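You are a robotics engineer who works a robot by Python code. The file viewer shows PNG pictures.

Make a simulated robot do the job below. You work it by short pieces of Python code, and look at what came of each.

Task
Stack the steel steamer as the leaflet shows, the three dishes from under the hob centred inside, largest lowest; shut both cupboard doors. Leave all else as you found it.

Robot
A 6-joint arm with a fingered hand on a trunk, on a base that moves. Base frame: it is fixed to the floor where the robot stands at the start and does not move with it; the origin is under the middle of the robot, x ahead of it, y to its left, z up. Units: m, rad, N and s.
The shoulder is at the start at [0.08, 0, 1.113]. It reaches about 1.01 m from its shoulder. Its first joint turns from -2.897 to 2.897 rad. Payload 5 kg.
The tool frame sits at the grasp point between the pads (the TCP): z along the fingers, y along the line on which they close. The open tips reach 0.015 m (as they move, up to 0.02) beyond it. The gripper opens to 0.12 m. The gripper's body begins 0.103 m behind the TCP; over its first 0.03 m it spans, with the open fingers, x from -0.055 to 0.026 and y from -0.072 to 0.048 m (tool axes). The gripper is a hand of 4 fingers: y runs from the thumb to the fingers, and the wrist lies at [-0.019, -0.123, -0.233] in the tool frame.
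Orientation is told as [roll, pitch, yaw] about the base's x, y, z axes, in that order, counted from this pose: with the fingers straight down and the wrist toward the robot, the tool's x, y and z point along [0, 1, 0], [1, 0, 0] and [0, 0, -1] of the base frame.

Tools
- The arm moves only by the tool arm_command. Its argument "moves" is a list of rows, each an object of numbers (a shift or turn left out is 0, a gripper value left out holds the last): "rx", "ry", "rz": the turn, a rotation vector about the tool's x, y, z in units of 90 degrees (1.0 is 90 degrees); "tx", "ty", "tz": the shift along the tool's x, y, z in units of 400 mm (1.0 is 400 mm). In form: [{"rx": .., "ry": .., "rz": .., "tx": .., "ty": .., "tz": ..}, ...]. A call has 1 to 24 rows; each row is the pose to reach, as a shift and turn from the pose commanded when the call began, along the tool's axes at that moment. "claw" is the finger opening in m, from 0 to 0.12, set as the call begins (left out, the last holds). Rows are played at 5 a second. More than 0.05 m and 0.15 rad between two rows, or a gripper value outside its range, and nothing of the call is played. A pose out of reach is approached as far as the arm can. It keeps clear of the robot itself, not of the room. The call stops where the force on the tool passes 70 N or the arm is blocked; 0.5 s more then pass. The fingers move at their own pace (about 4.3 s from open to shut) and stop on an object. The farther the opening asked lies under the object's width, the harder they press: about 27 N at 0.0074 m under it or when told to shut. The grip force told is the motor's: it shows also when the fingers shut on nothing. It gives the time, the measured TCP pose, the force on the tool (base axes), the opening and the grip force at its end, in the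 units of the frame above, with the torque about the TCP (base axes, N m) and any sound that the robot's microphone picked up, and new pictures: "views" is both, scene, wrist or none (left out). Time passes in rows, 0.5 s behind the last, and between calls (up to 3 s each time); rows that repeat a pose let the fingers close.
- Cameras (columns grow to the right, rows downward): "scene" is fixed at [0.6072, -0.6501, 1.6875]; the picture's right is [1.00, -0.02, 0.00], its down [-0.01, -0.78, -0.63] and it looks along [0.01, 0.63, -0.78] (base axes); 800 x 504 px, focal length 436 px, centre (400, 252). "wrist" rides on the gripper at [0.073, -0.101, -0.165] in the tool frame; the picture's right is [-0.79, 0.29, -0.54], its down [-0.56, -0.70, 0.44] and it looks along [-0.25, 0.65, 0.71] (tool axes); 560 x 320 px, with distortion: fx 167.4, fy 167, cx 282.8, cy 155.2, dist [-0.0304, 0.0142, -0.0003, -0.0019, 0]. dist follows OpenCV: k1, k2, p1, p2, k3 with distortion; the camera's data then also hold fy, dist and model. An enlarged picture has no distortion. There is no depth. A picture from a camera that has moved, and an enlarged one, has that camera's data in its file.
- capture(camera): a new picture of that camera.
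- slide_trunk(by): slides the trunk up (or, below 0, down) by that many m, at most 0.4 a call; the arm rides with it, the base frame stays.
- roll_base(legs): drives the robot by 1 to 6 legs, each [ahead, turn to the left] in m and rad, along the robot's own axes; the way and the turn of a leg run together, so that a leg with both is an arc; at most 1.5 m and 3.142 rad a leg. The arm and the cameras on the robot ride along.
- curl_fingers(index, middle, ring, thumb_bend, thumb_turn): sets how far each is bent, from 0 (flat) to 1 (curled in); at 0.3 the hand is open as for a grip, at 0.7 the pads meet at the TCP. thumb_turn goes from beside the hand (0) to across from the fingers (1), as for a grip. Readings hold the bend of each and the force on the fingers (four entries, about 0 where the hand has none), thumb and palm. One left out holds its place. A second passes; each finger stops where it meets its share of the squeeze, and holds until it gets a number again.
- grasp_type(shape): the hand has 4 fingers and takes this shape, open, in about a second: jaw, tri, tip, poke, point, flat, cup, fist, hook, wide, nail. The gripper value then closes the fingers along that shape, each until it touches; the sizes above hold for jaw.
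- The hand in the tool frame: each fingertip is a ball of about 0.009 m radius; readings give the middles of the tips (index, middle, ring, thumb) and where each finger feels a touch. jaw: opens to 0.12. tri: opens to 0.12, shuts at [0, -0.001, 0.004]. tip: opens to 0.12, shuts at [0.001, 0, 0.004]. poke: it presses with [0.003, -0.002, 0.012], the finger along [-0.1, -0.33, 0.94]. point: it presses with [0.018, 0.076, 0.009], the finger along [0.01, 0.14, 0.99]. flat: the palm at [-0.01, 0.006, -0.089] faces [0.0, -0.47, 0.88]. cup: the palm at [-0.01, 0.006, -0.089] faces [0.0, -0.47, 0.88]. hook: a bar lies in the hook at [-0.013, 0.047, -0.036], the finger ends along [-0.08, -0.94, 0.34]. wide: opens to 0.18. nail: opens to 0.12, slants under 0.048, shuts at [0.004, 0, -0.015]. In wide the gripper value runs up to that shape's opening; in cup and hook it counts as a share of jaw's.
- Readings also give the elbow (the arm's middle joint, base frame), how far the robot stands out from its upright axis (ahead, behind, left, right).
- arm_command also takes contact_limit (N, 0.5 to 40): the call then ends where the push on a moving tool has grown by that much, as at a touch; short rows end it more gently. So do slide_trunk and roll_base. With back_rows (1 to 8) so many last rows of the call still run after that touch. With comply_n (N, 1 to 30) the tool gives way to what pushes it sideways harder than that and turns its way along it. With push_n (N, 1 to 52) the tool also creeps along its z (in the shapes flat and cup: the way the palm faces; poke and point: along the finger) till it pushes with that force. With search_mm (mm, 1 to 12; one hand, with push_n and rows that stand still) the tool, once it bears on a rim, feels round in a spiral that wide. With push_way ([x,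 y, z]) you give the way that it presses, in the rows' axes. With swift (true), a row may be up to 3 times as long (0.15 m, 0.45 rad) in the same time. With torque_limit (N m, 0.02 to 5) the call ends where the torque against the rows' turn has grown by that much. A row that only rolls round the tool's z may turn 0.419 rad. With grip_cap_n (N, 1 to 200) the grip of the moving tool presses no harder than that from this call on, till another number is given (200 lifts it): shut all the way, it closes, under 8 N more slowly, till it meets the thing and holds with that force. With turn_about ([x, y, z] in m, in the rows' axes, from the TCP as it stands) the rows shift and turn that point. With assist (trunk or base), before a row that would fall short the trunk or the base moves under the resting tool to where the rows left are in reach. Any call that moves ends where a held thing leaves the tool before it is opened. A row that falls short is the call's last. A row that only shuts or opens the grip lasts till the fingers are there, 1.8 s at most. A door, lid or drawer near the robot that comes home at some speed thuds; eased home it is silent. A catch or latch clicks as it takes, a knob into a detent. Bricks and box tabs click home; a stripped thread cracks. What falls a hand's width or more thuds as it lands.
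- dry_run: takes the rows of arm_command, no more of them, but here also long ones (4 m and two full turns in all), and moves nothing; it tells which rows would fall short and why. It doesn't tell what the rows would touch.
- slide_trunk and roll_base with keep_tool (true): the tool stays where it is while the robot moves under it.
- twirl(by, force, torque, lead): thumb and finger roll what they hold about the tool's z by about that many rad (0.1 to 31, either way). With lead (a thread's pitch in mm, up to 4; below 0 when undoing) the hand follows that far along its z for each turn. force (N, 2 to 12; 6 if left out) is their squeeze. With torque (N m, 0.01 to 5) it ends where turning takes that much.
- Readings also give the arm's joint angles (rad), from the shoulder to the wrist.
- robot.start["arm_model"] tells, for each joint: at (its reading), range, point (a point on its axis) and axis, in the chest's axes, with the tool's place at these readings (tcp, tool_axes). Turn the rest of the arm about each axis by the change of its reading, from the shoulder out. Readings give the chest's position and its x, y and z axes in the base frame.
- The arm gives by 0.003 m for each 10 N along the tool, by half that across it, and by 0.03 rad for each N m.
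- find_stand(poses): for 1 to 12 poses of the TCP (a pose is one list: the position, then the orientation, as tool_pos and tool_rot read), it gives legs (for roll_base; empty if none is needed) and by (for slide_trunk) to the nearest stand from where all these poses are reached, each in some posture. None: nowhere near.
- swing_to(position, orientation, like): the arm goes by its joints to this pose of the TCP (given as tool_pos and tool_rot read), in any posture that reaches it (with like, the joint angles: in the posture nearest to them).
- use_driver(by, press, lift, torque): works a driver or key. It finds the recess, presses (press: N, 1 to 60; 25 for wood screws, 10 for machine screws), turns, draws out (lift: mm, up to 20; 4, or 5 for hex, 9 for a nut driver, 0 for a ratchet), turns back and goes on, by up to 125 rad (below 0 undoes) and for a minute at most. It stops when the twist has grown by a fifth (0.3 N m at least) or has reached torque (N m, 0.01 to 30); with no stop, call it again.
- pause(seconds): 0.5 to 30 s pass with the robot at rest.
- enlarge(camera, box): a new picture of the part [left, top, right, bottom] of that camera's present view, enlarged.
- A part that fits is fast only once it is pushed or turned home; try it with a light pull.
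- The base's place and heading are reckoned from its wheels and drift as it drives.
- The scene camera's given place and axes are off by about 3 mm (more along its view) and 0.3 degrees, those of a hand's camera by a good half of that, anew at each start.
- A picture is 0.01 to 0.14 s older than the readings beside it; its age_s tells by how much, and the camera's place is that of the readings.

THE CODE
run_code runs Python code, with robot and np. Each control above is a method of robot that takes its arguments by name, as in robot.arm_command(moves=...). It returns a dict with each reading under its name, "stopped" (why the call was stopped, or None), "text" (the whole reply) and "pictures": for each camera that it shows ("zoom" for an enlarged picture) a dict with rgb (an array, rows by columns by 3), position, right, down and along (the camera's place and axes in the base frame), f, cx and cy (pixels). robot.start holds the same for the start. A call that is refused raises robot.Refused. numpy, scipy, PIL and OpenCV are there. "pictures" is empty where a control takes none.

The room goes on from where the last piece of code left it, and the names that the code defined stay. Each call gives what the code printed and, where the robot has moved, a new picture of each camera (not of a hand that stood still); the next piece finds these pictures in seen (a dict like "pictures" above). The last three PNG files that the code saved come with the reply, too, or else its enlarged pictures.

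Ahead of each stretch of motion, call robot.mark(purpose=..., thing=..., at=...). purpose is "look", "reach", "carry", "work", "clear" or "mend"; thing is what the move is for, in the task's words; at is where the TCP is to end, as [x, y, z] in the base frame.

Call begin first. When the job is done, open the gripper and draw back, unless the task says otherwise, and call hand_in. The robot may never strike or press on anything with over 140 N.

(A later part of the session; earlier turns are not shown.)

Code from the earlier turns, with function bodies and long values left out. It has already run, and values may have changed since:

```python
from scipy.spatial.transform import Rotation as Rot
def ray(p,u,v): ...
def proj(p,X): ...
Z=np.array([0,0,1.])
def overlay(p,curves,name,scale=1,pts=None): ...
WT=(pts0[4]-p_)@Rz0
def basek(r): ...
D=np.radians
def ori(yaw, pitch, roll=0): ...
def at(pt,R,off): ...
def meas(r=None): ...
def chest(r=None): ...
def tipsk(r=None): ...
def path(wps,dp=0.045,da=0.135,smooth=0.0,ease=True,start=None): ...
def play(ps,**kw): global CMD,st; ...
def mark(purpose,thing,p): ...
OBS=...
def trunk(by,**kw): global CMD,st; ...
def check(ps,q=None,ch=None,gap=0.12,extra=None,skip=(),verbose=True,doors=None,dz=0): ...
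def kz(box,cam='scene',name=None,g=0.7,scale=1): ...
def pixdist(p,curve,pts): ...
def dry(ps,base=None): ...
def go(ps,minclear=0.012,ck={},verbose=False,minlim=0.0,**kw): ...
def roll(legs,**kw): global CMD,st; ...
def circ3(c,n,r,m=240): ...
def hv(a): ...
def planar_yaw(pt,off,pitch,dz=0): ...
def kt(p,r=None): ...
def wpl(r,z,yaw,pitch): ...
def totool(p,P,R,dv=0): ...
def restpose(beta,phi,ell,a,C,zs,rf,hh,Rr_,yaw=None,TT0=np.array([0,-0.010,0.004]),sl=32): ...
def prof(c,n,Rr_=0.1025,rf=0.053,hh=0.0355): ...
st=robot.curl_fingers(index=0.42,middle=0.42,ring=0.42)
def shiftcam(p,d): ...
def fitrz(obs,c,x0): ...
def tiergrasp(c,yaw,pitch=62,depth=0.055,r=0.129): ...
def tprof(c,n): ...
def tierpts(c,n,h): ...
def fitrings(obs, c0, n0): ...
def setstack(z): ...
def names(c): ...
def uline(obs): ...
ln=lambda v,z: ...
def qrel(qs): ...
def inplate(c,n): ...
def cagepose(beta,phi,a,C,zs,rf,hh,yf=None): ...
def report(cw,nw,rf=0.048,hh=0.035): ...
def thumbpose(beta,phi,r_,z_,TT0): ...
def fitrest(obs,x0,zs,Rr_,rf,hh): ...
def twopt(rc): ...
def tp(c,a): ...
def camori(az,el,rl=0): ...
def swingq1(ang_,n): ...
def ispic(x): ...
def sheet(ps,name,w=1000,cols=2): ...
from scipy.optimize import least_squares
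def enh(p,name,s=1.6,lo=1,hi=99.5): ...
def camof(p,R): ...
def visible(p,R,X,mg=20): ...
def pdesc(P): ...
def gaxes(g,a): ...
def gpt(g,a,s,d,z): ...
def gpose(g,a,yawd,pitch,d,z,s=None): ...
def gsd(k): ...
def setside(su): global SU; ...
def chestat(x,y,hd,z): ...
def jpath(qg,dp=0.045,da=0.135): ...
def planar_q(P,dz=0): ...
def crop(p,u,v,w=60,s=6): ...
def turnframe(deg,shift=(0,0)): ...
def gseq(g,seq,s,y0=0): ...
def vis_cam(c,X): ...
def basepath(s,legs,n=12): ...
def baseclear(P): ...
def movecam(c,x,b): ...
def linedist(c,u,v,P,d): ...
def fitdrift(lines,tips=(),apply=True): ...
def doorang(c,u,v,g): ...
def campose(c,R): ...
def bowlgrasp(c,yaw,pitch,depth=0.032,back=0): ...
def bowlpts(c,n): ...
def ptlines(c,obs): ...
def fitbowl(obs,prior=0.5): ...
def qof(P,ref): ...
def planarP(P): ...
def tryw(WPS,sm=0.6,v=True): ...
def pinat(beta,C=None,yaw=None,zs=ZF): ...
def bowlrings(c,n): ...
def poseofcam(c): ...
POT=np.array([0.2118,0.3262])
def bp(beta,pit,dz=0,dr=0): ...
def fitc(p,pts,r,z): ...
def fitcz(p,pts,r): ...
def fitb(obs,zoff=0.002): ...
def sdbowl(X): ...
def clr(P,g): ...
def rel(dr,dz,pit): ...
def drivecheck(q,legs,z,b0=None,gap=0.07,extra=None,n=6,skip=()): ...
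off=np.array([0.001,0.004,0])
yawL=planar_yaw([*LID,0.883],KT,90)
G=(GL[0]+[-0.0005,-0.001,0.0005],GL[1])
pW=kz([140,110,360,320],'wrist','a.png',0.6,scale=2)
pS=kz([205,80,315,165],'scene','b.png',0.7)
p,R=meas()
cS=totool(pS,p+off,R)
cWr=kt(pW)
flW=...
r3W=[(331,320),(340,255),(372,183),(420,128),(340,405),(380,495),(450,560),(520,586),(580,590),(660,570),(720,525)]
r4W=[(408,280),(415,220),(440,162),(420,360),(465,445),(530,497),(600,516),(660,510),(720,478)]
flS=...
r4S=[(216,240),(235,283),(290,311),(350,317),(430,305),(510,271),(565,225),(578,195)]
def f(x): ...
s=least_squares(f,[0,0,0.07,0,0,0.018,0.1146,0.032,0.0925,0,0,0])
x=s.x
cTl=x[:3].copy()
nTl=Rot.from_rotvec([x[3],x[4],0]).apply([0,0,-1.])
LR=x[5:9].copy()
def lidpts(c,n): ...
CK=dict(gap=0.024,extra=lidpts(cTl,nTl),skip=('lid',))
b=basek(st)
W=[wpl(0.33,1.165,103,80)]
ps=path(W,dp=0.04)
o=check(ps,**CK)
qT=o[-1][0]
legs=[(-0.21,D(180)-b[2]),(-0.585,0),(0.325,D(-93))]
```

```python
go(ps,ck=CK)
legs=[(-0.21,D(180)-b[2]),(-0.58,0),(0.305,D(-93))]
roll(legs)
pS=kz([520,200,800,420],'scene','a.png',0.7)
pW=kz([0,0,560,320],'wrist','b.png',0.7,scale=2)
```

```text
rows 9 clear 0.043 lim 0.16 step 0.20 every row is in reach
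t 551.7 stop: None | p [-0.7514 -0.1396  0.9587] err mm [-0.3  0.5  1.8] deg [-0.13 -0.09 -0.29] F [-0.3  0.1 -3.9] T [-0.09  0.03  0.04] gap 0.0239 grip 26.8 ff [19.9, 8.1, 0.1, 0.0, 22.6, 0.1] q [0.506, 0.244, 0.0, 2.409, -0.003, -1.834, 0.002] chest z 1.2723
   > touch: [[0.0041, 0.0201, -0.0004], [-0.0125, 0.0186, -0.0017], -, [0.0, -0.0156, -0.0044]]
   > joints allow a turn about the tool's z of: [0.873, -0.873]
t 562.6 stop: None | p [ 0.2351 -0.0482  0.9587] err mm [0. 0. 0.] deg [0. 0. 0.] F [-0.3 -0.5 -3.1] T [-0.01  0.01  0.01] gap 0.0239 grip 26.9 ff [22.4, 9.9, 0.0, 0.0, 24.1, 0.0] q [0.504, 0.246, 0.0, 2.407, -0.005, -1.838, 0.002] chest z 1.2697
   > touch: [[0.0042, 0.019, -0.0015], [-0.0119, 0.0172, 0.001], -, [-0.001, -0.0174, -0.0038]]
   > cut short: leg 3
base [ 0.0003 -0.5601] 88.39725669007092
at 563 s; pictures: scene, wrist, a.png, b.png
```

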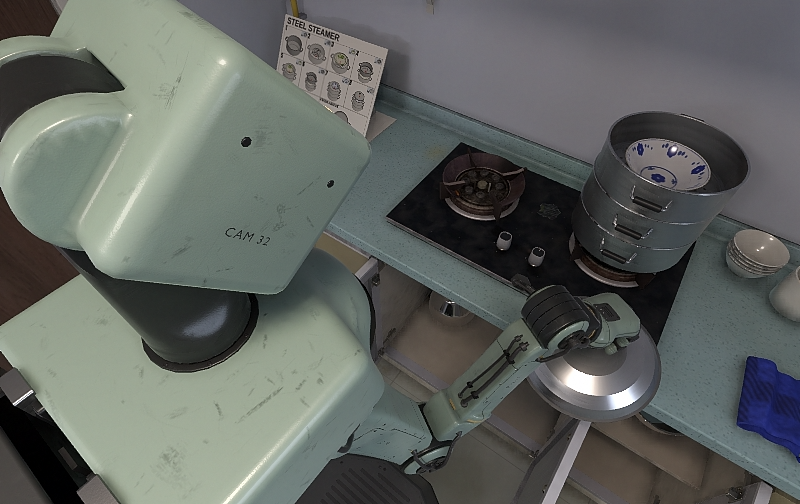

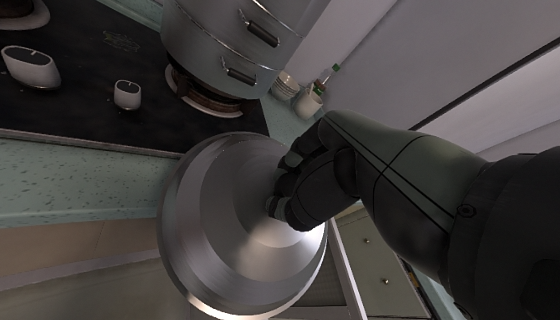

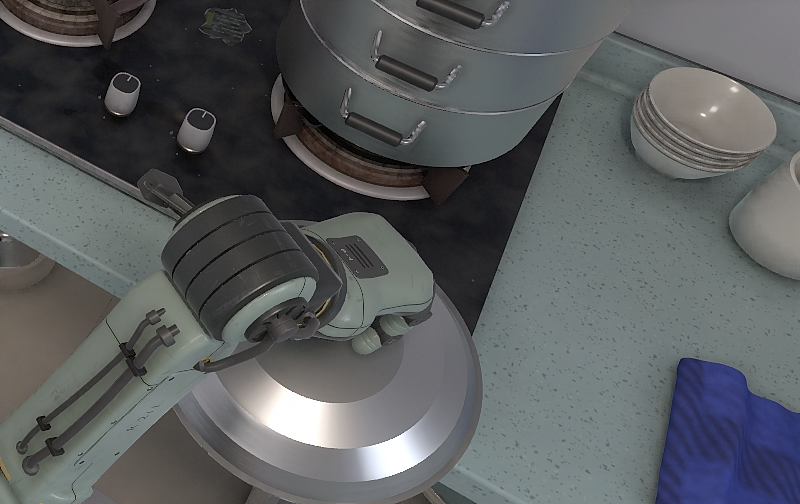

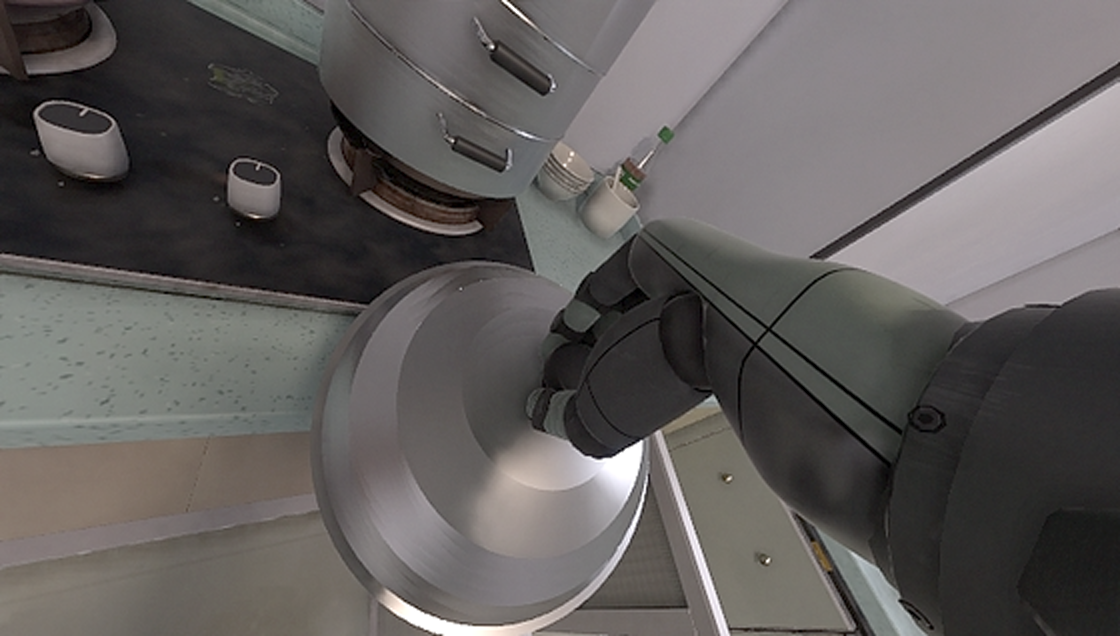

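```python
prs=[((126,82),(77,117)),((201,119),(255,172)),((374,129),(478,154)),((405,73),(521,68))]
L=[]
for a_,b_ in prs:
    o_,d_=ray(pS,*a_);L.append((pW,*b_,o_-off,d_))
L+=[(pW,20,418,np.array([0,-0.014,0.798]),[1,0,0]),(pW,290,411,np.array([0,-0.014,0.798]),[1,0,0])]
T=tipsk();print(proj(pS,T))
x=fitdrift(L,[(pS,366,342,T[2]+off)],apply=False)
fitdrift(L,[],apply=False)
```

```text
[[331.1793 296.7374]
 [350.2937 317.5377]
 [364.0351 337.923 ]
 [297.4112 321.578 ]]
drift [-0.0014 -0.0053] -0.3182476883153368 res mm [ 0.2 -0.   0.  -0.1  0.1 -0.2  0.1 -0.  -0. ]
drift [-0.0047 -0.0051] -0.5441982919419655 res mm [ 0.2  0.   0.  -0.1 -0.  -0. ]
at 563 s; pictures: none, as the robot has not moved
```

```python
fitdrift(L,[(pS,366,342,T[2]+off)])
CMD=meas();cp,cR=chest();sh=(cp+cR@[0.08,0,0])[:2];print(sh,pdesc(CMD))
def lidpose(c,yaw):
    R=ori(yaw,90);n=R@nTl;ax=np.cross(n,Z);R=Rot.from_rotvec(ax/np.linalg.norm(ax)*np.arcsin(np.linalg.norm(ax))).as_matrix()@R
    return at(c,R,cTl)
yawP=planar_yaw([*POT,1.14],cTl,90);print(yawP)
HOV=lidpose([*POT,1.168],yawP);w=HOV[0]+HOV[1]@WT;print(np.hypot(*(w[:2]-sh)),w[2])
for dz,W in ((0,[wpl(0.37,1.28,64,72),wpl(0.44,1.39,70,70),wpl(0.56,1.45,74,79),HOV]),(0.1,[wpl(0.39,1.38,66,75),wpl(0.48,1.45,72,79),wpl(0.60,1.47,75,87),HOV])):
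    ps=path(W,dp=0.04,smooth=0.6,start=(CMD[0]+Z*dz,CMD[1]));check(ps,dz=dz,**CK);print()
```

```text
drift [-0.0014 -0.0053] -0.3182476883153368 res mm [ 0.2 -0.   0.  -0.1  0.1 -0.2  0.1 -0.  -0. ]
[ 0.001  -0.4858] (array([ 0.2366, -0.0548,  0.9587]), 'yaw 58.6 pitch 9.6', 'x', array([-0.86,  0.52, -0.  ]))
74.82201071396806
0.7123629728190799 1.464888192195212
0 [ 0.236 -0.044  0.977] [ 0.49  0.3   2.41 -0.   -1.87  0.  ] lim 0.14 step 0.05 pot 0.061 top 0.078
1 [ 0.234 -0.025  1.01 ] [ 0.47  0.38  2.4  -0.   -1.91  0.  ] lim 0.10 step 0.08 pot 0.036 top 0.106
2 [ 0.232 -0.006  1.043] [ 0.45  0.47  2.38 -0.   -1.94  0.  ] lim 0.07 step 0.08 pot 0.016 top 0.134
3 [0.229 0.013 1.076] [ 0.43  0.55  2.35 -0.   -1.97  0.  ] lim 0.04 step 0.08 pot -0.005 knobs 0.156
4 [0.225 0.034 1.107] [ 0.41  0.63  2.31 -0.   -1.98  0.  ] lim 0.02 step 0.09 pot -0.024 knobs 0.178
5 [0.219 0.057 1.137] [ 0.38  0.72  2.25 -0.   -2.    0.  ] lim 0.01 step 0.09 pot -0.007 knobs 0.200
6 [0.211 0.081 1.166] [ 0.35  0.81  2.18 -0.   -2.01  0.  ] lim 0.00 step 0.08 pot -0.002 hood 0.194
7 [0.204 0.105 1.195] [ 0.33  0.89  2.1  -0.   -2.    0.  ] lim 0.00 step 0.08 pot 0.005 hood 0.159
8 [0.197 0.135 1.217] [ 0.3   0.97  1.98 -0.   -1.99 -0.  ] lim 0.02 step 0.12 pot 0.015 hood 0.119
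9 [0.191 0.17  1.23 ] [ 0.28  1.06  1.81 -0.   -1.96 -0.  ] lim 0.05 step 0.17 pot 0.019 hood 0.078
10 [0.186 0.207 1.239] [ 0.26  1.15  1.61 -0.   -1.91  0.  ] lim 0.09 step 0.19 pot 0.025 hood 0.046
11 [0.188 0.245 1.241] [ 0.25  1.25  1.38  0.01 -1.84  0.  ] lim 0.17 step 0.23 pot 0.022 hood 0.034
12 [0.195 0.282 1.238] [ 0.24  1.35  1.11  0.02 -1.73  0.01] lim 0.27 step 0.28 pot 0.017 hood 0.028
13 [0.2   0.312 1.235] [ 0.24  1.48  0.81  0.03 -1.6   0.01] lim 0.40 step 0.30 pot 0.015 hood 0.025
14 [0.203 0.327 1.234] [ 0.24  1.58  0.57  0.03 -1.5   0.01] lim 0.51 step 0.23 pot 0.016 hood 0.023

0 [ 0.234 -0.042  1.076] [ 0.49  0.3   2.4  -0.01 -1.87  0.  ] lim 0.13 step 0.06 pot 0.054 top 0.176
1 [ 0.228 -0.018  1.108] [ 0.45  0.39  2.37 -0.01 -1.92  0.  ] lim 0.09 step 0.09 pot 0.029 knobs 0.196
2 [0.223 0.006 1.139] [ 0.43  0.49  2.34 -0.01 -1.95  0.  ] lim 0.05 step 0.09 pot 0.004 knobs 0.218
3 [0.217 0.031 1.17 ] [ 0.4   0.58  2.29 -0.   -1.98  0.  ] lim 0.03 step 0.09 pot -0.012 hood 0.201
4 [0.208 0.059 1.197] [ 0.36  0.67  2.22 -0.   -1.99  0.  ] lim 0.02 step 0.09 pot 0.004 hood 0.163
5 [0.197 0.091 1.218] [ 0.33  0.76  2.11 -0.   -2.    0.  ] lim 0.01 step 0.11 pot 0.016 hood 0.121
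6 [0.186 0.125 1.236] [ 0.29  0.85  1.98 -0.   -1.99  0.  ] lim 0.02 step 0.13 pot 0.030 hood 0.078
7 [0.179 0.163 1.244] [ 0.26  0.93  1.81 -0.   -1.95  0.  ] lim 0.06 step 0.17 pot 0.031 hood 0.041
8 [0.176 0.203 1.244] [ 0.24  1.01  1.61 -0.   -1.89  0.  ] lim 0.12 step 0.20 hood 0.023 pot 0.028
9 [0.178 0.243 1.242] [ 0.23  1.1   1.4   0.01 -1.8   0.  ] lim 0.20 step 0.22 hood 0.020 pot 0.023
10 [0.189 0.281 1.238] [ 0.24  1.19  1.17  0.02 -1.68  0.01] lim 0.32 step 0.23 pot 0.019 hood 0.021
11 [0.198 0.312 1.235] [ 0.24  1.28  0.94  0.02 -1.56  0.01] lim 0.45 step 0.23 pot 0.017 hood 0.022
12 [0.203 0.327 1.234] [ 0.24  1.34  0.8   0.03 -1.49  0.01] lim 0.52 step 0.14 pot 0.016 hood 0.023
at 563 s; pictures: none, as the robot has not moved
```

```python
W=[wpl(0.335,1.37,63,67),wpl(0.39,1.435,69,67),wpl(0.53,1.455,74,80),HOV]
ps=path(W,dp=0.04,smooth=0.6,start=(CMD[0]+Z*0.1,CMD[1]));_=check(ps,dz=0.1,**CK)
```

```text
0 [ 0.235 -0.047  1.079] [ 0.5   0.29  2.42 -0.   -1.86  0.  ] lim 0.14 step 0.04 pot 0.058 top 0.179
1 [ 0.233 -0.032  1.116] [ 0.48  0.36  2.44 -0.   -1.89  0.  ] lim 0.11 step 0.07 pot 0.041 top 0.209
2 [ 0.231 -0.017  1.153] [ 0.46  0.44  2.44 -0.   -1.92  0.  ] lim 0.09 step 0.08 pot 0.024 knobs 0.237
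3 [ 0.228 -0.     1.189] [ 0.44  0.52  2.44 -0.   -1.93  0.  ] lim 0.07 step 0.08 pot 0.024 hood 0.241
4 [0.219 0.023 1.22 ] [ 0.41  0.6   2.4  -0.   -1.95  0.  ] lim 0.05 step 0.09 pot 0.042 hood 0.211
5 [0.207 0.051 1.246] [ 0.37  0.69  2.32 -0.   -1.97  0.  ] lim 0.04 step 0.09 pot 0.064 hood 0.176
6 [0.195 0.085 1.262] [ 0.33  0.77  2.21 -0.   -1.96 -0.  ] lim 0.04 step 0.11 pot 0.069 hood 0.134
7 [0.186 0.124 1.259] [ 0.29  0.84  2.05 -0.01 -1.94 -0.  ] lim 0.06 step 0.16 pot 0.057 hood 0.089
8 [0.178 0.163 1.251] [ 0.26  0.9   1.88 -0.   -1.91  0.  ] lim 0.10 step 0.18 pot 0.043 hood 0.052
9 [0.178 0.202 1.246] [ 0.25  0.98  1.68  0.   -1.85  0.  ] lim 0.15 step 0.20 pot 0.031 hood 0.032
10 [0.185 0.241 1.242] [ 0.25  1.06  1.47  0.01 -1.77  0.01] lim 0.24 step 0.21 pot 0.024 hood 0.028
11 [0.193 0.28  1.238] [ 0.24  1.16  1.22  0.02 -1.67  0.01] lim 0.34 step 0.25 pot 0.018 hood 0.026
12 [0.2   0.311 1.235] [ 0.24  1.27  0.96  0.03 -1.56  0.01] lim 0.45 step 0.25 pot 0.016 hood 0.024
13 [0.203 0.327 1.234] [ 0.24  1.34  0.8   0.03 -1.49  0.01] lim 0.52 step 0.16 pot 0.016 hood 0.023
at 563 s; pictures: none, as the robot has not moved
```

```python
pW=kz([140,110,360,320],'wrist',None,0.6,scale=2)
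pS=kz([515,300,675,430],'scene',None,0.7)
def lidrings(c,n): return [circ3(c,n,0.131,120),circ3(c+n*LR[0],n,LR[1],120),circ3(c+n*LR[2],n,LR[3],120)]
p,R=meas();overlay(kt(pW),lidrings(cTl,nTl),'a.png');overlay(totool(pS,p+off,R),lidrings(cTl,nTl),'b.png')
```

```text
at 563 s; pictures: a.png, b.png
```

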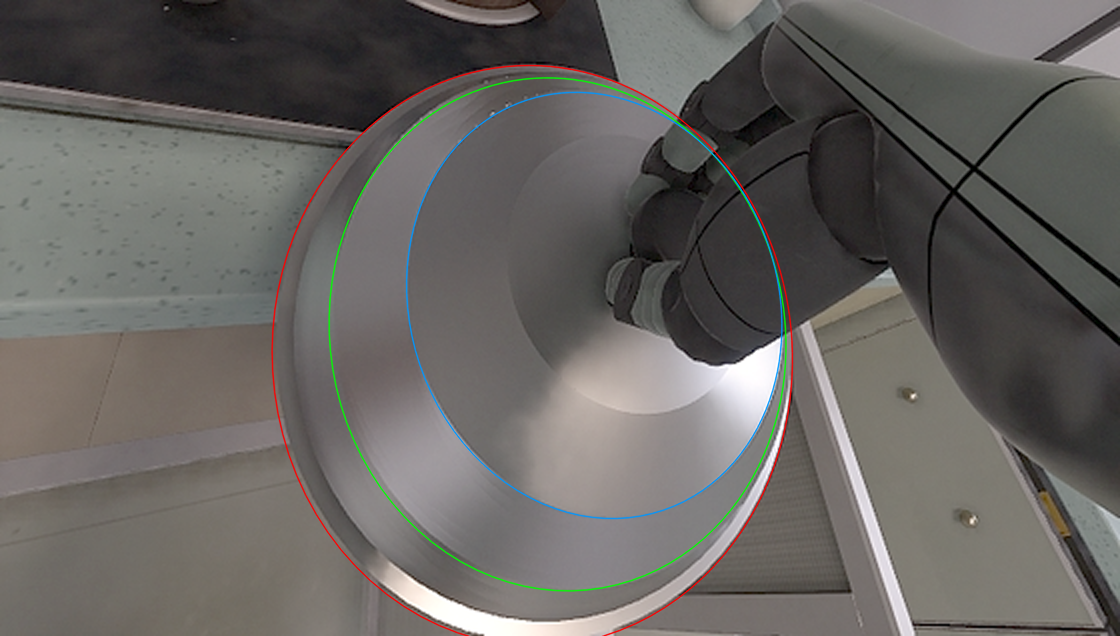

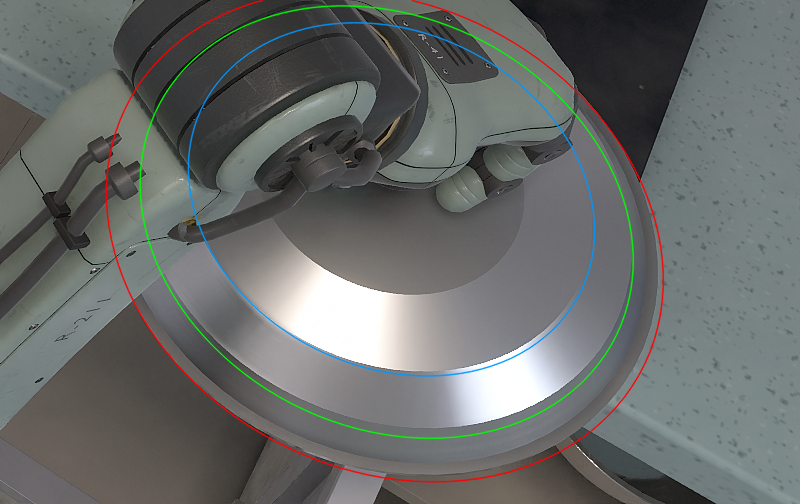

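```python
mark('carry','steamer lid',lidpose([*POT,1.14],yawP)[0])
trunk(0.10)
HOV=lidpose([*POT,1.168],yawP)
W=[wpl(0.335,1.37,63,67),wpl(0.39,1.435,69,67),wpl(0.53,1.457,74,80),lidpose(np.array([*POT,1.176])-hv(yawP)*0.05,yawP),HOV]
ps=path(W,dp=0.036,da=0.11,smooth=0.6)
go(ps,ck=CK)
pS=kz([585,70,775,230],'scene','a.png',0.8)
pW=kz([90,100,380,320],'wrist','b.png',0.6,scale=2)
```

```text
t 564.3 stop: None | p [ 0.2362 -0.0546  1.0585] err mm [-0.3  0.1 -1.8] deg [0. 0. 0.] F [-0.1 -0.1 -3.8] T [-0.02  0.02 -0.05] gap 0.0234 grip 26.6 ff [21.4, 9.6, 0.1, 0.1, 22.0, 0.1] q [0.504, 0.246, 0.0, 2.409, -0.003, -1.838, 0.0] chest z 1.3713
   > touch: [[0.0048, 0.0189, -0.0002], [-0.0116, 0.0169, 0.001], -, [-0.0009, -0.0169, -0.0039]]
rows 16 clear 0.016 lim 0.04 step 0.23 every row is in reach
t 568.0 stop: None | p [0.2016 0.3263 1.2317] err mm [-1.6 -0.5 -1.9] deg [ 0.1  -0.02 -0.03] F [ 0.2 -0.5 -3.1] T [-0.01  0.06  0.02] gap 0.0233 grip 27.3 ff [20.6, 9.9, 0.0, 0.0, 21.0, 0.0] q [0.241, 1.33, 0.0, 0.815, 0.028, -1.489, 0.007] chest z 1.3713
   > touch: [[0.0046, 0.0185, 0.0003], [-0.0119, 0.0179, 0.0009], -, [-0.0014, -0.0169, -0.0052]]
   > joints allow a turn about the tool's z of: [0.873, -0.524]
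at 568 s; pictures: scene, wrist, a.png, b.png
```

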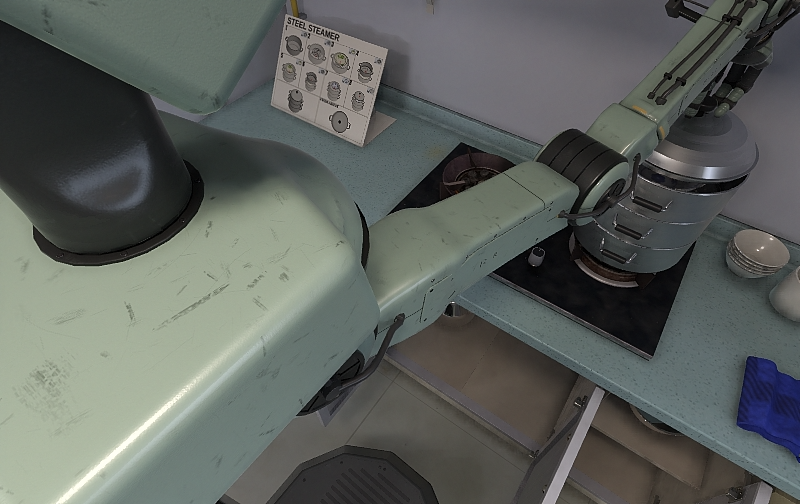

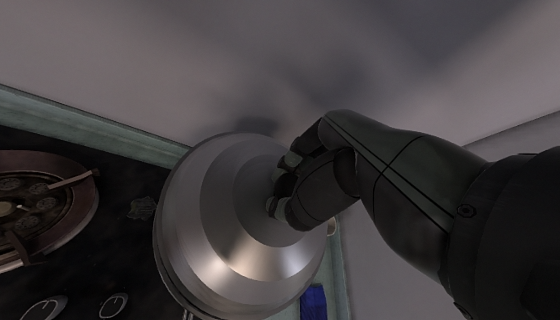

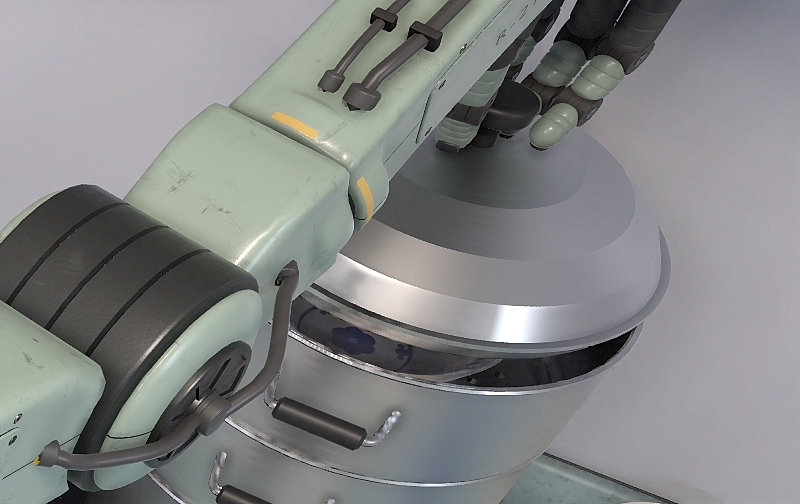

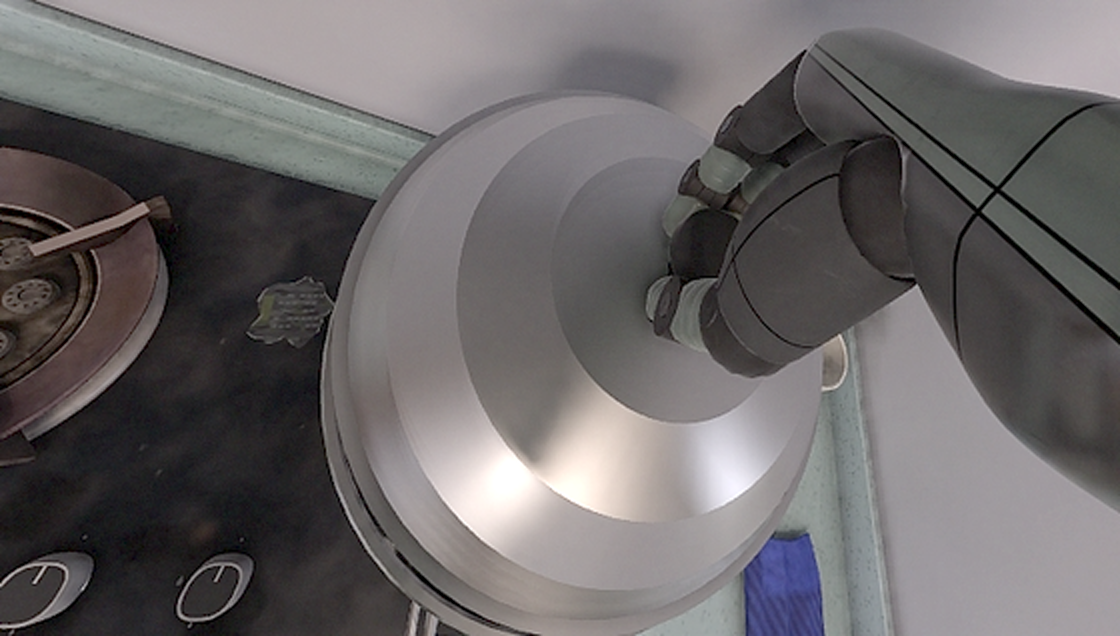

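```python
pS=kz([645,115,765,205],'scene','a.png',0.7,scale=1.5)
pW=kz([135,120,345,320],'wrist','b.png',0.55,scale=2.5)
print(pS['rgb'].shape,pW['rgb'].shape)
```

```text
(756, 1200, 3) (795, 1400, 3)
at 568 s; pictures: a.png, b.png
```

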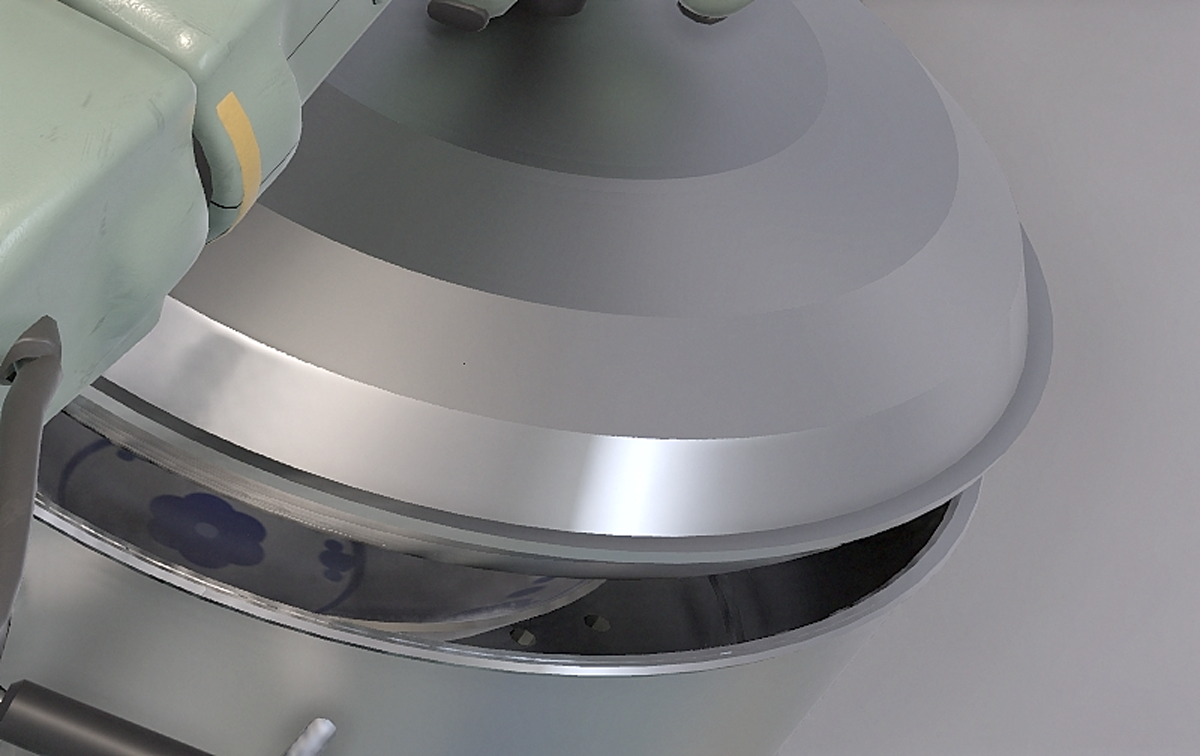

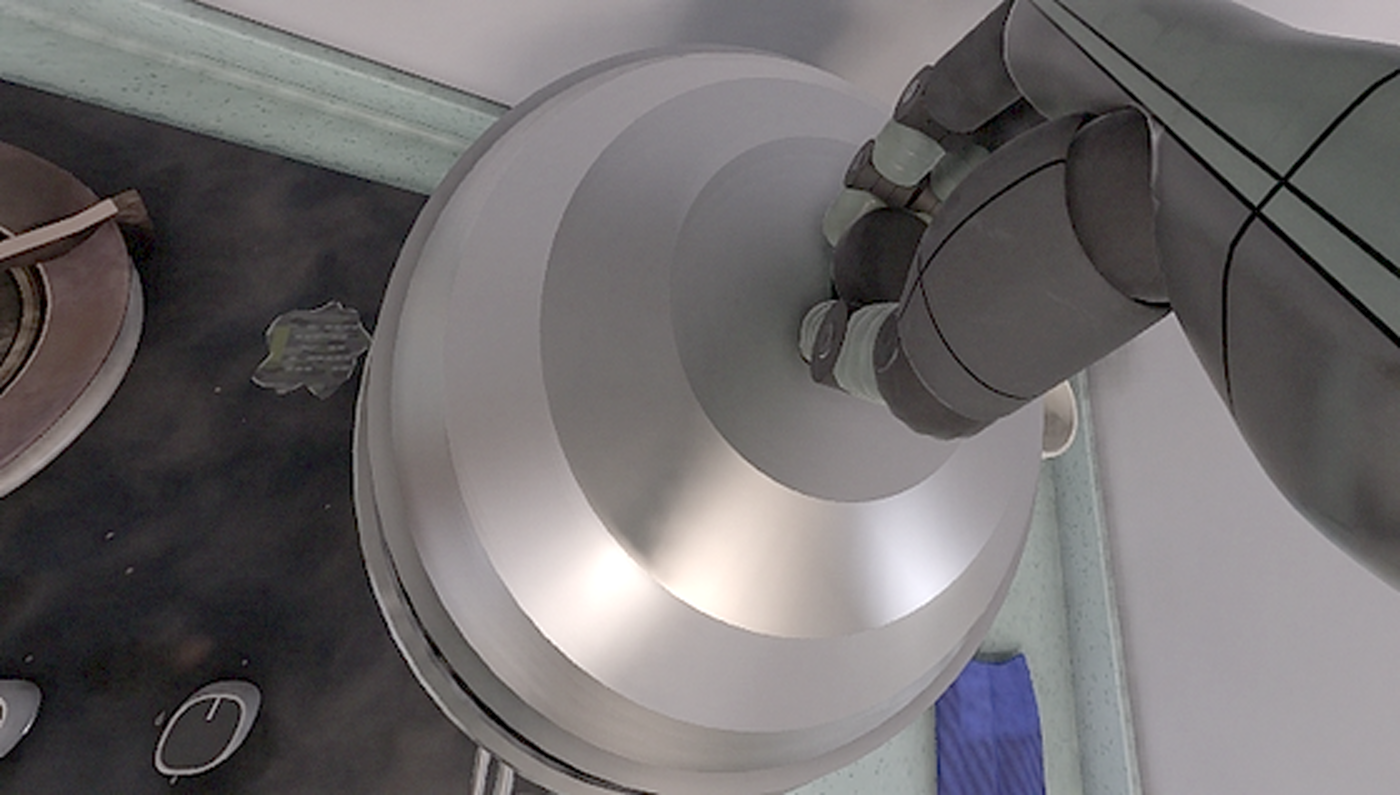

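```python
S_={'fl':[(92,385),(200,444),(300,484),(400,515),(500,537),(600,549),(700,551),(1030,413),(1053,330),(1040,265)],
'r2':[(101,377),(200,430),(300,469),(400,500),(500,522),(600,535),(700,536),(800,523),(900,493),(980,441),(1020,378),(1028,320)],
'r3':[(168,294),(250,338),(350,379),(450,409),(550,429),(650,438),(750,437),(850,420)],
'r4':[(258,204),(350,247),(450,283),(550,306),(650,317),(750,313),(850,290),(920,245),(958,170),(945,105)],
'r5':[(328,83),(400,123),(500,160),(600,177),(700,175),(780,150),(828,85)]}
W_={'fl':[(700,43),(620,52),(520,100),(430,197),(378,320),(367,430),(385,540),(430,635),(500,718),(600,778),(900,730),(980,640),(1030,520),(1043,420)],
'r4':[(780,77),(690,90),(610,150),(555,240),(540,330),(555,420),(600,515),(660,585),(740,630),(820,638),(900,617),(970,565)],
'r5':[(810,137),(740,155),(690,210),(671,285),(690,380),(740,455),(800,493),(860,501),(920,480)],
'r3':[(443,400),(465,500),(540,627),(620,697),(700,727),(780,731),(860,712)]}
tS=[(40,495),(150,553),(300,610),(450,643),(600,655),(750,642),(850,606),(920,550),(950,502)];tW=[(358,385),(352,450),(360,530),(385,610),(430,690),(480,745),(550,793)]
names=['fl','r2','r3','r4','r5']
def lidfit(pS,pW,S_,W_,tS,tW,shape=None):
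    def f(x):
        n=Rot.from_rotvec([x[3],x[4],0]).apply(Z*1.0);c=x[:3];tc=np.array([x[5],x[6],1.139]);so=x[7:10];sp=x[10:] if shape is None else shape;rr=sp[:5];hh=np.r_[0,sp[5:]];out=[]
        for i,k in enumerate(names):
            if k in S_: out.append(pixdist(pS,circ3(c+so+n*hh[i],n,rr[i],360),S_[k]))
            if k in W_: out.append(pixdist(pW,circ3(c+n*hh[i],n,rr[i],360),W_[k]))
        if tS: out.append(pixdist(pS,circ3(tc+so,Z,0.1277,360),tS))
        if tW: out.append(0.5*pixdist(pW,circ3(tc-Z*0.001,Z,0.1333,360),tW))
        out+=[0.15*(so-[0,0,0.002]),0.5*(tc+so-[0.2117,0.3248,1.1421])]
        return np.concatenate(out)
    s=least_squares(f,[*POT,1.167,0,0,*POT,0,0,0.002]+([0.132,0.127,0.115,0.093,0.055,0,0.017,0.032,0.043] if shape is None else []));x=s.x
    n=Rot.from_rotvec([x[3],x[4],0]).apply(Z*1.0);print('lid',x[:3],n,'tier',x[5:7],'so',x[7:10],x[10:],'rms',np.sqrt(np.mean(s.fun**2)));return x,n
xl,nl=lidfit(pS,pW,S_,W_,tS,tW)
p,R=meas();print(p+R@cTl,R@nTl)
```

```text
lid [0.2104 0.3304 1.169 ] [ 0.0158 -0.0185  0.9997] tier [0.2117 0.3247] so [0.0001 0.0006 0.0034] [ 0.1303  0.1255  0.1144  0.093   0.0609 -0.      0.0171  0.0319  0.0426] rms 0.00028801501359920355
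[0.2102 0.3258 1.1661] [-0.0004 -0.0018  1.    ]
at 568 s; pictures: none, as the robot has not moved
```

```python
LSH=xl[10:].copy();TC=xl[5:7].copy()
def shiftlid(c,n,ct):
    ax=np.cross(n,Z);Q=Rot.from_rotvec(ax).as_matrix();return (np.array(ct)+Q@(CMD[0]-c),Q@CMD[1])
P=shiftlid(xl[:3],nl,[*TC,1.156])
play(path([P],dp=0.006,ease=True))
pS=kz([645,115,765,205],'scene',None,0.7,scale=1.5)
pW=kz([135,120,345,320],'wrist',None,0.55,scale=2.5)
def lrings(c,n): return [circ3(c+n*h_,n,r_,180) for r_,h_ in zip(LSH[:5],np.r_[0,LSH[5:]])]
c_=np.array([*TC,1.156]);so=xl[7:10]
overlay(pS,lrings(c_+so,Z*1.0)+[circ3(np.array([*TC,1.139])+so,Z,0.1277,180)],'a.png');overlay(pW,lrings(c_,Z*1.0)+[circ3([*TC,1.138],Z,0.1333,180)],'b.png')
```

```text
t 569.1 stop: None | p [0.2029 0.3232 1.218 ] err mm [-0.5  0.9 -2.5] deg [0.2  0.2  0.14] F [-0.4  0.  -3.6] T [ 0.02  0.01 -0.01] gap 0.0237 grip 27.1 ff [22.5, 9.8, 0.1, 0.1, 21.4, 0.1] q [0.239, 1.307, 0.0, 0.833, 0.014, -1.496, -0.002] chest z 1.3713
   > touch: [[0.0054, 0.0193, -0.0001], [-0.0114, 0.0171, 0.0009], -, [-0.0013, -0.0172, -0.005]]
   > joints allow a turn about the tool's z of: [0.873, -0.524]
at 569 s; pictures: scene, wrist, a.png, b.png
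```

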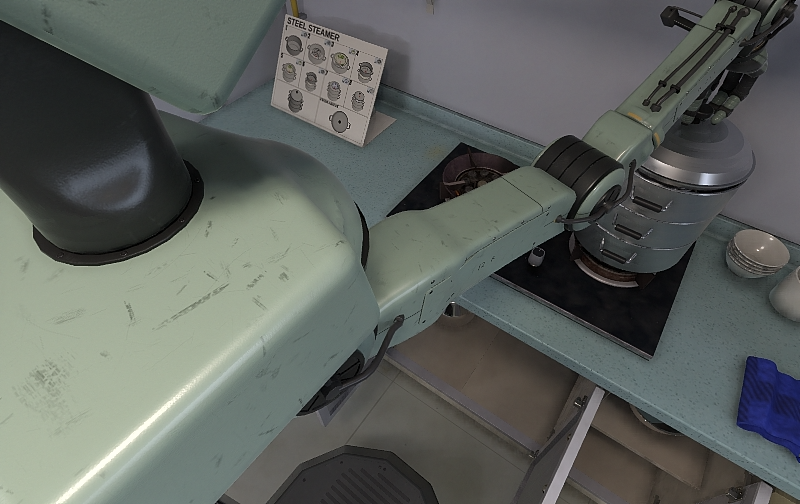

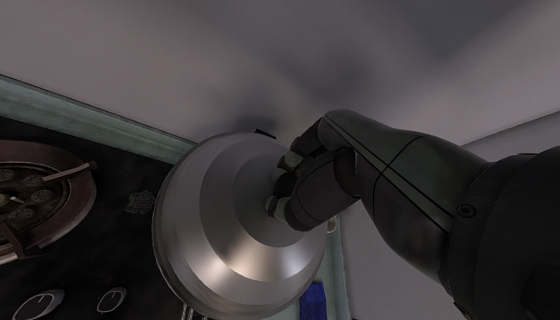

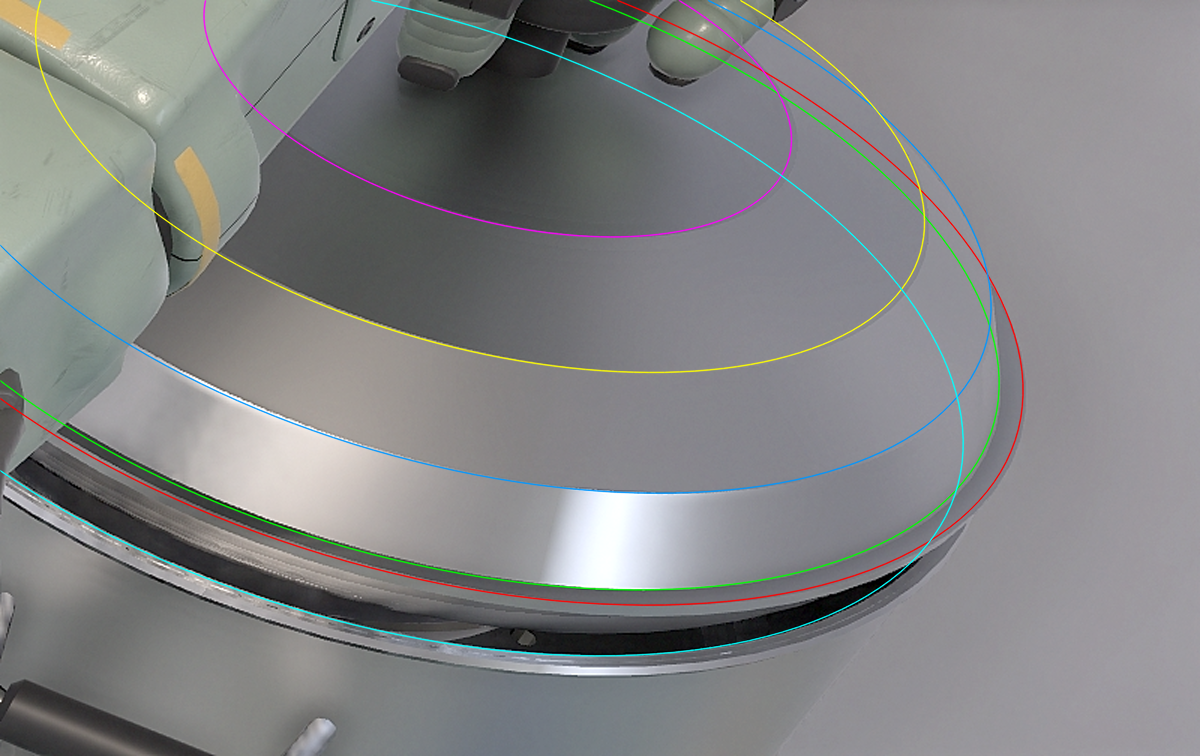

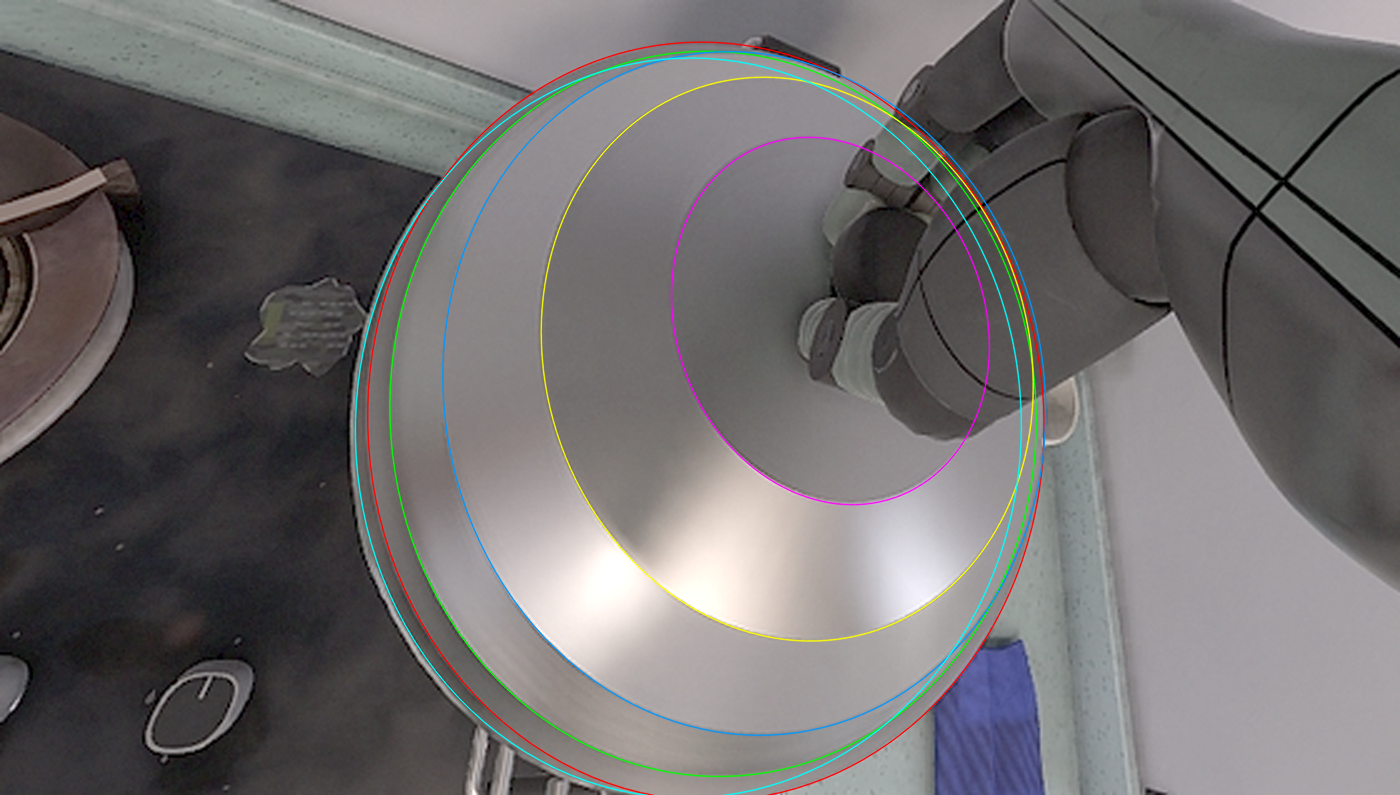

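```python
z0=meas()[0][2]
P=(CMD[0]+[-0.0008,-0.0007,-0.003],CMD[1]);P2=(P[0]-Z*0.018,P[1])
play(path([P,P2],dp=0.003,ease=False),contact_limit=6)
print('went down',z0-meas()[0][2])
pS=kz([645,115,765,205],'scene',None,0.7,scale=1.5)
pW=kz([135,120,345,320],'wrist',None,0.55,scale=2.5)
overlay(pS,[],'a.png');overlay(pW,[],'b.png')
```

```text
t 571.0 stop: stopped in row 7: the force on the tool changed by as much as was asked; the commanded pose now lies on the row's line, as far along as the tool got | p [0.2022 0.321  1.2075] err mm [-0.4 -0.6  8. ] deg [0.52 0.05 0.2 ] F [-0.1 -0.2 -1.5] T [0.04 0.02 0.02] gap 0.0238 grip 26.9 ff [24.4, 9.8, 0.0, 0.0, 21.5, 0.0] q [0.239, 1.276, 0.0, 0.864, 0.014, -1.491, 0.0] chest z 1.3713
   > touch: [[0.0048, 0.0183, 0.0018], [-0.0119, 0.016, 0.0009], -, [-0.0011, -0.0174, -0.0052]]
   > joints allow a turn about the tool's z of: [0.873, -0.524]
   > stopped in row 7: the force on the tool changed by as much as was asked; the commanded pose now lies on the row's line, as far along as the tool got
went down 0.010499999999999954
at 571 s; pictures: scene, wrist, a.png, b.png
```

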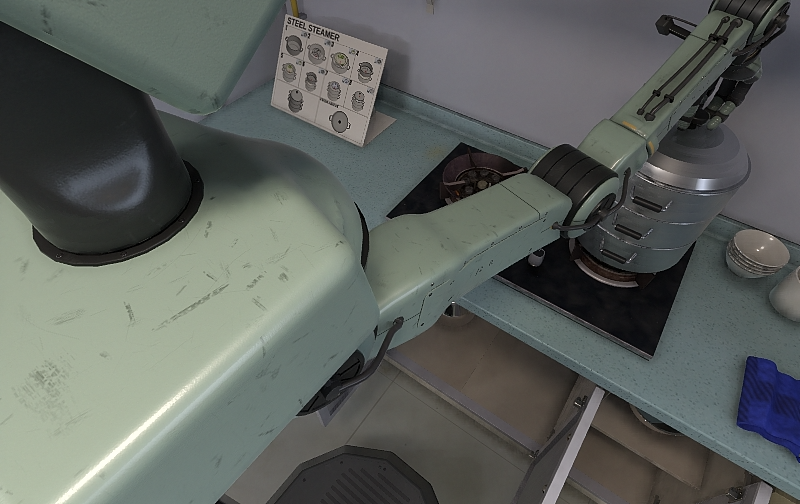

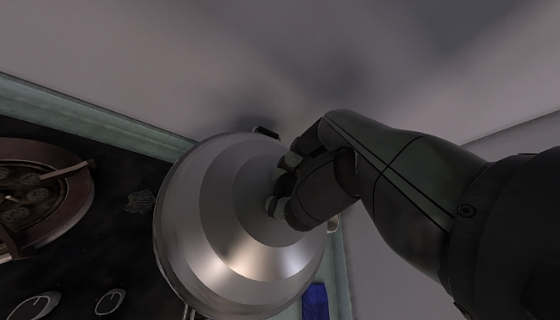

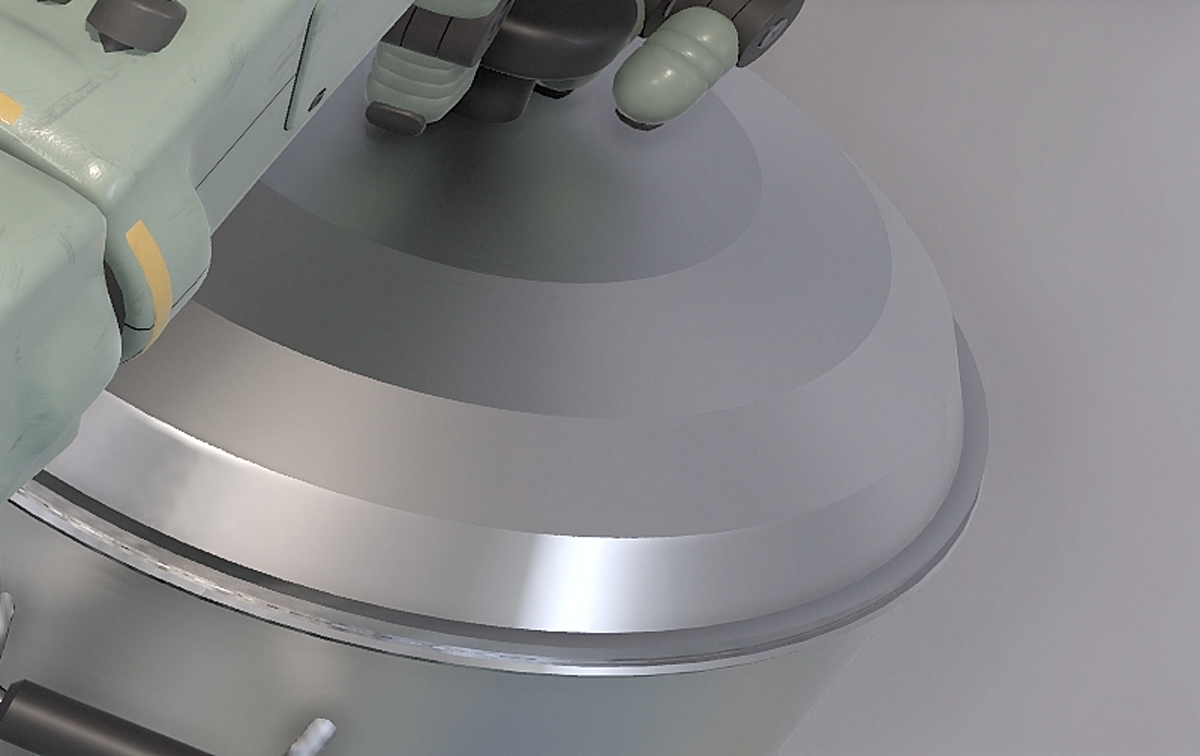

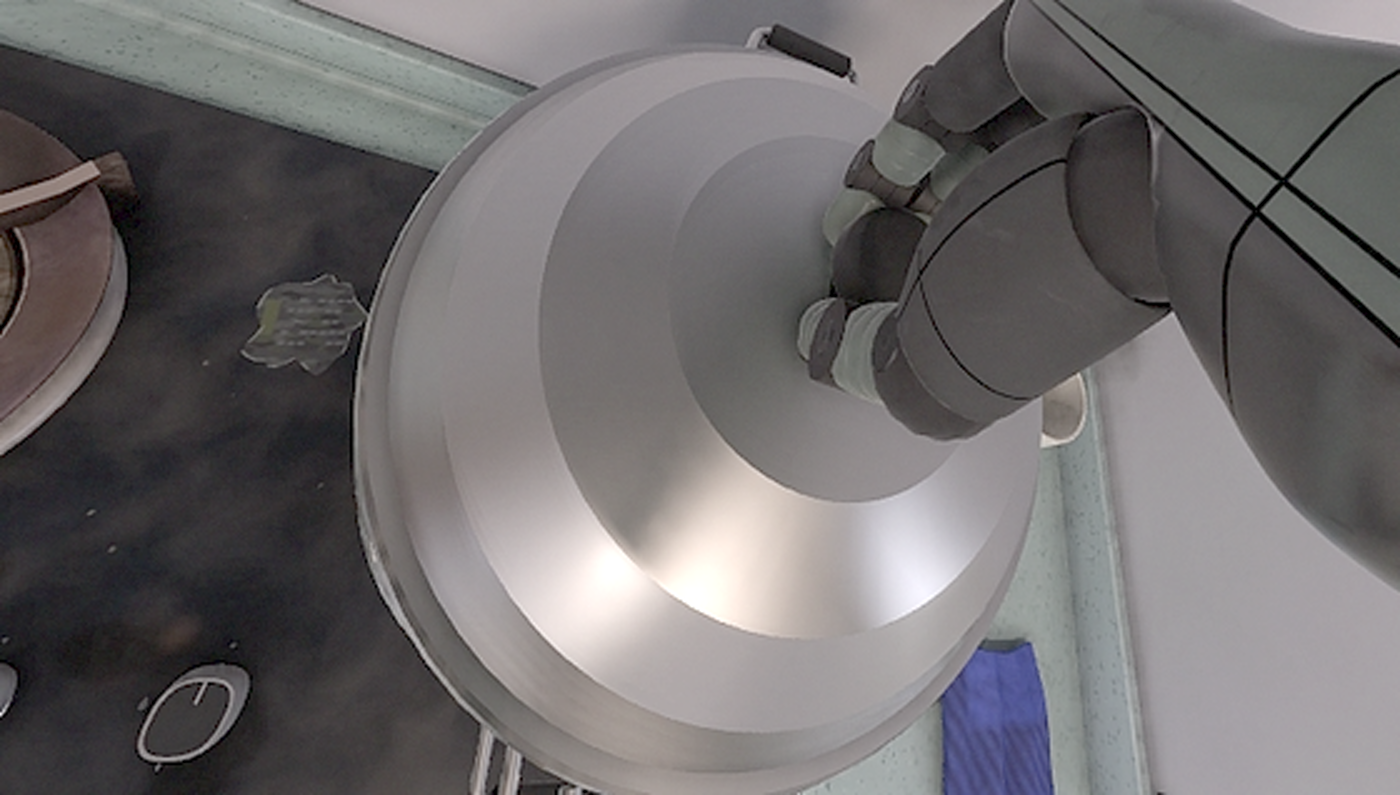

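```python
S2={'fl':[(33,479),(150,545),(300,602),(450,636),(600,648),(965,515),(988,430),(975,360)],
'r2':[(44,470),(150,529),(300,586),(450,621),(600,633),(750,615),(850,581),(930,521),(962,420)],
'r3':[(107,390),(200,440),(300,479),(400,510),(500,530),(600,538),(700,534)],
'r4':[(193,301),(300,353),(400,388),(500,409),(600,418),(700,411),(800,386),(870,330),(891,260)],
'r5':[(261,182),(350,231),(450,267),(550,282),(650,276),(730,243),(761,180)]}
x2,n2=lidfit(pS,pW,S2,W_,[],[],shape=LSH)
print(np.degrees(np.arccos(n2[2])), x2[:3]+x2[7:10]-so)
```

```text
lid [0.2111 0.3232 1.1438] [ 0.0021 -0.0058  1.    ] tier [0.2112 0.3223] so [0.0005 0.0025 0.0036] [] rms 0.0003242631468497192
0.3526753746592649 [0.2115 0.3251 1.1439]
at 571 s; pictures: none, as the robot has not moved
```

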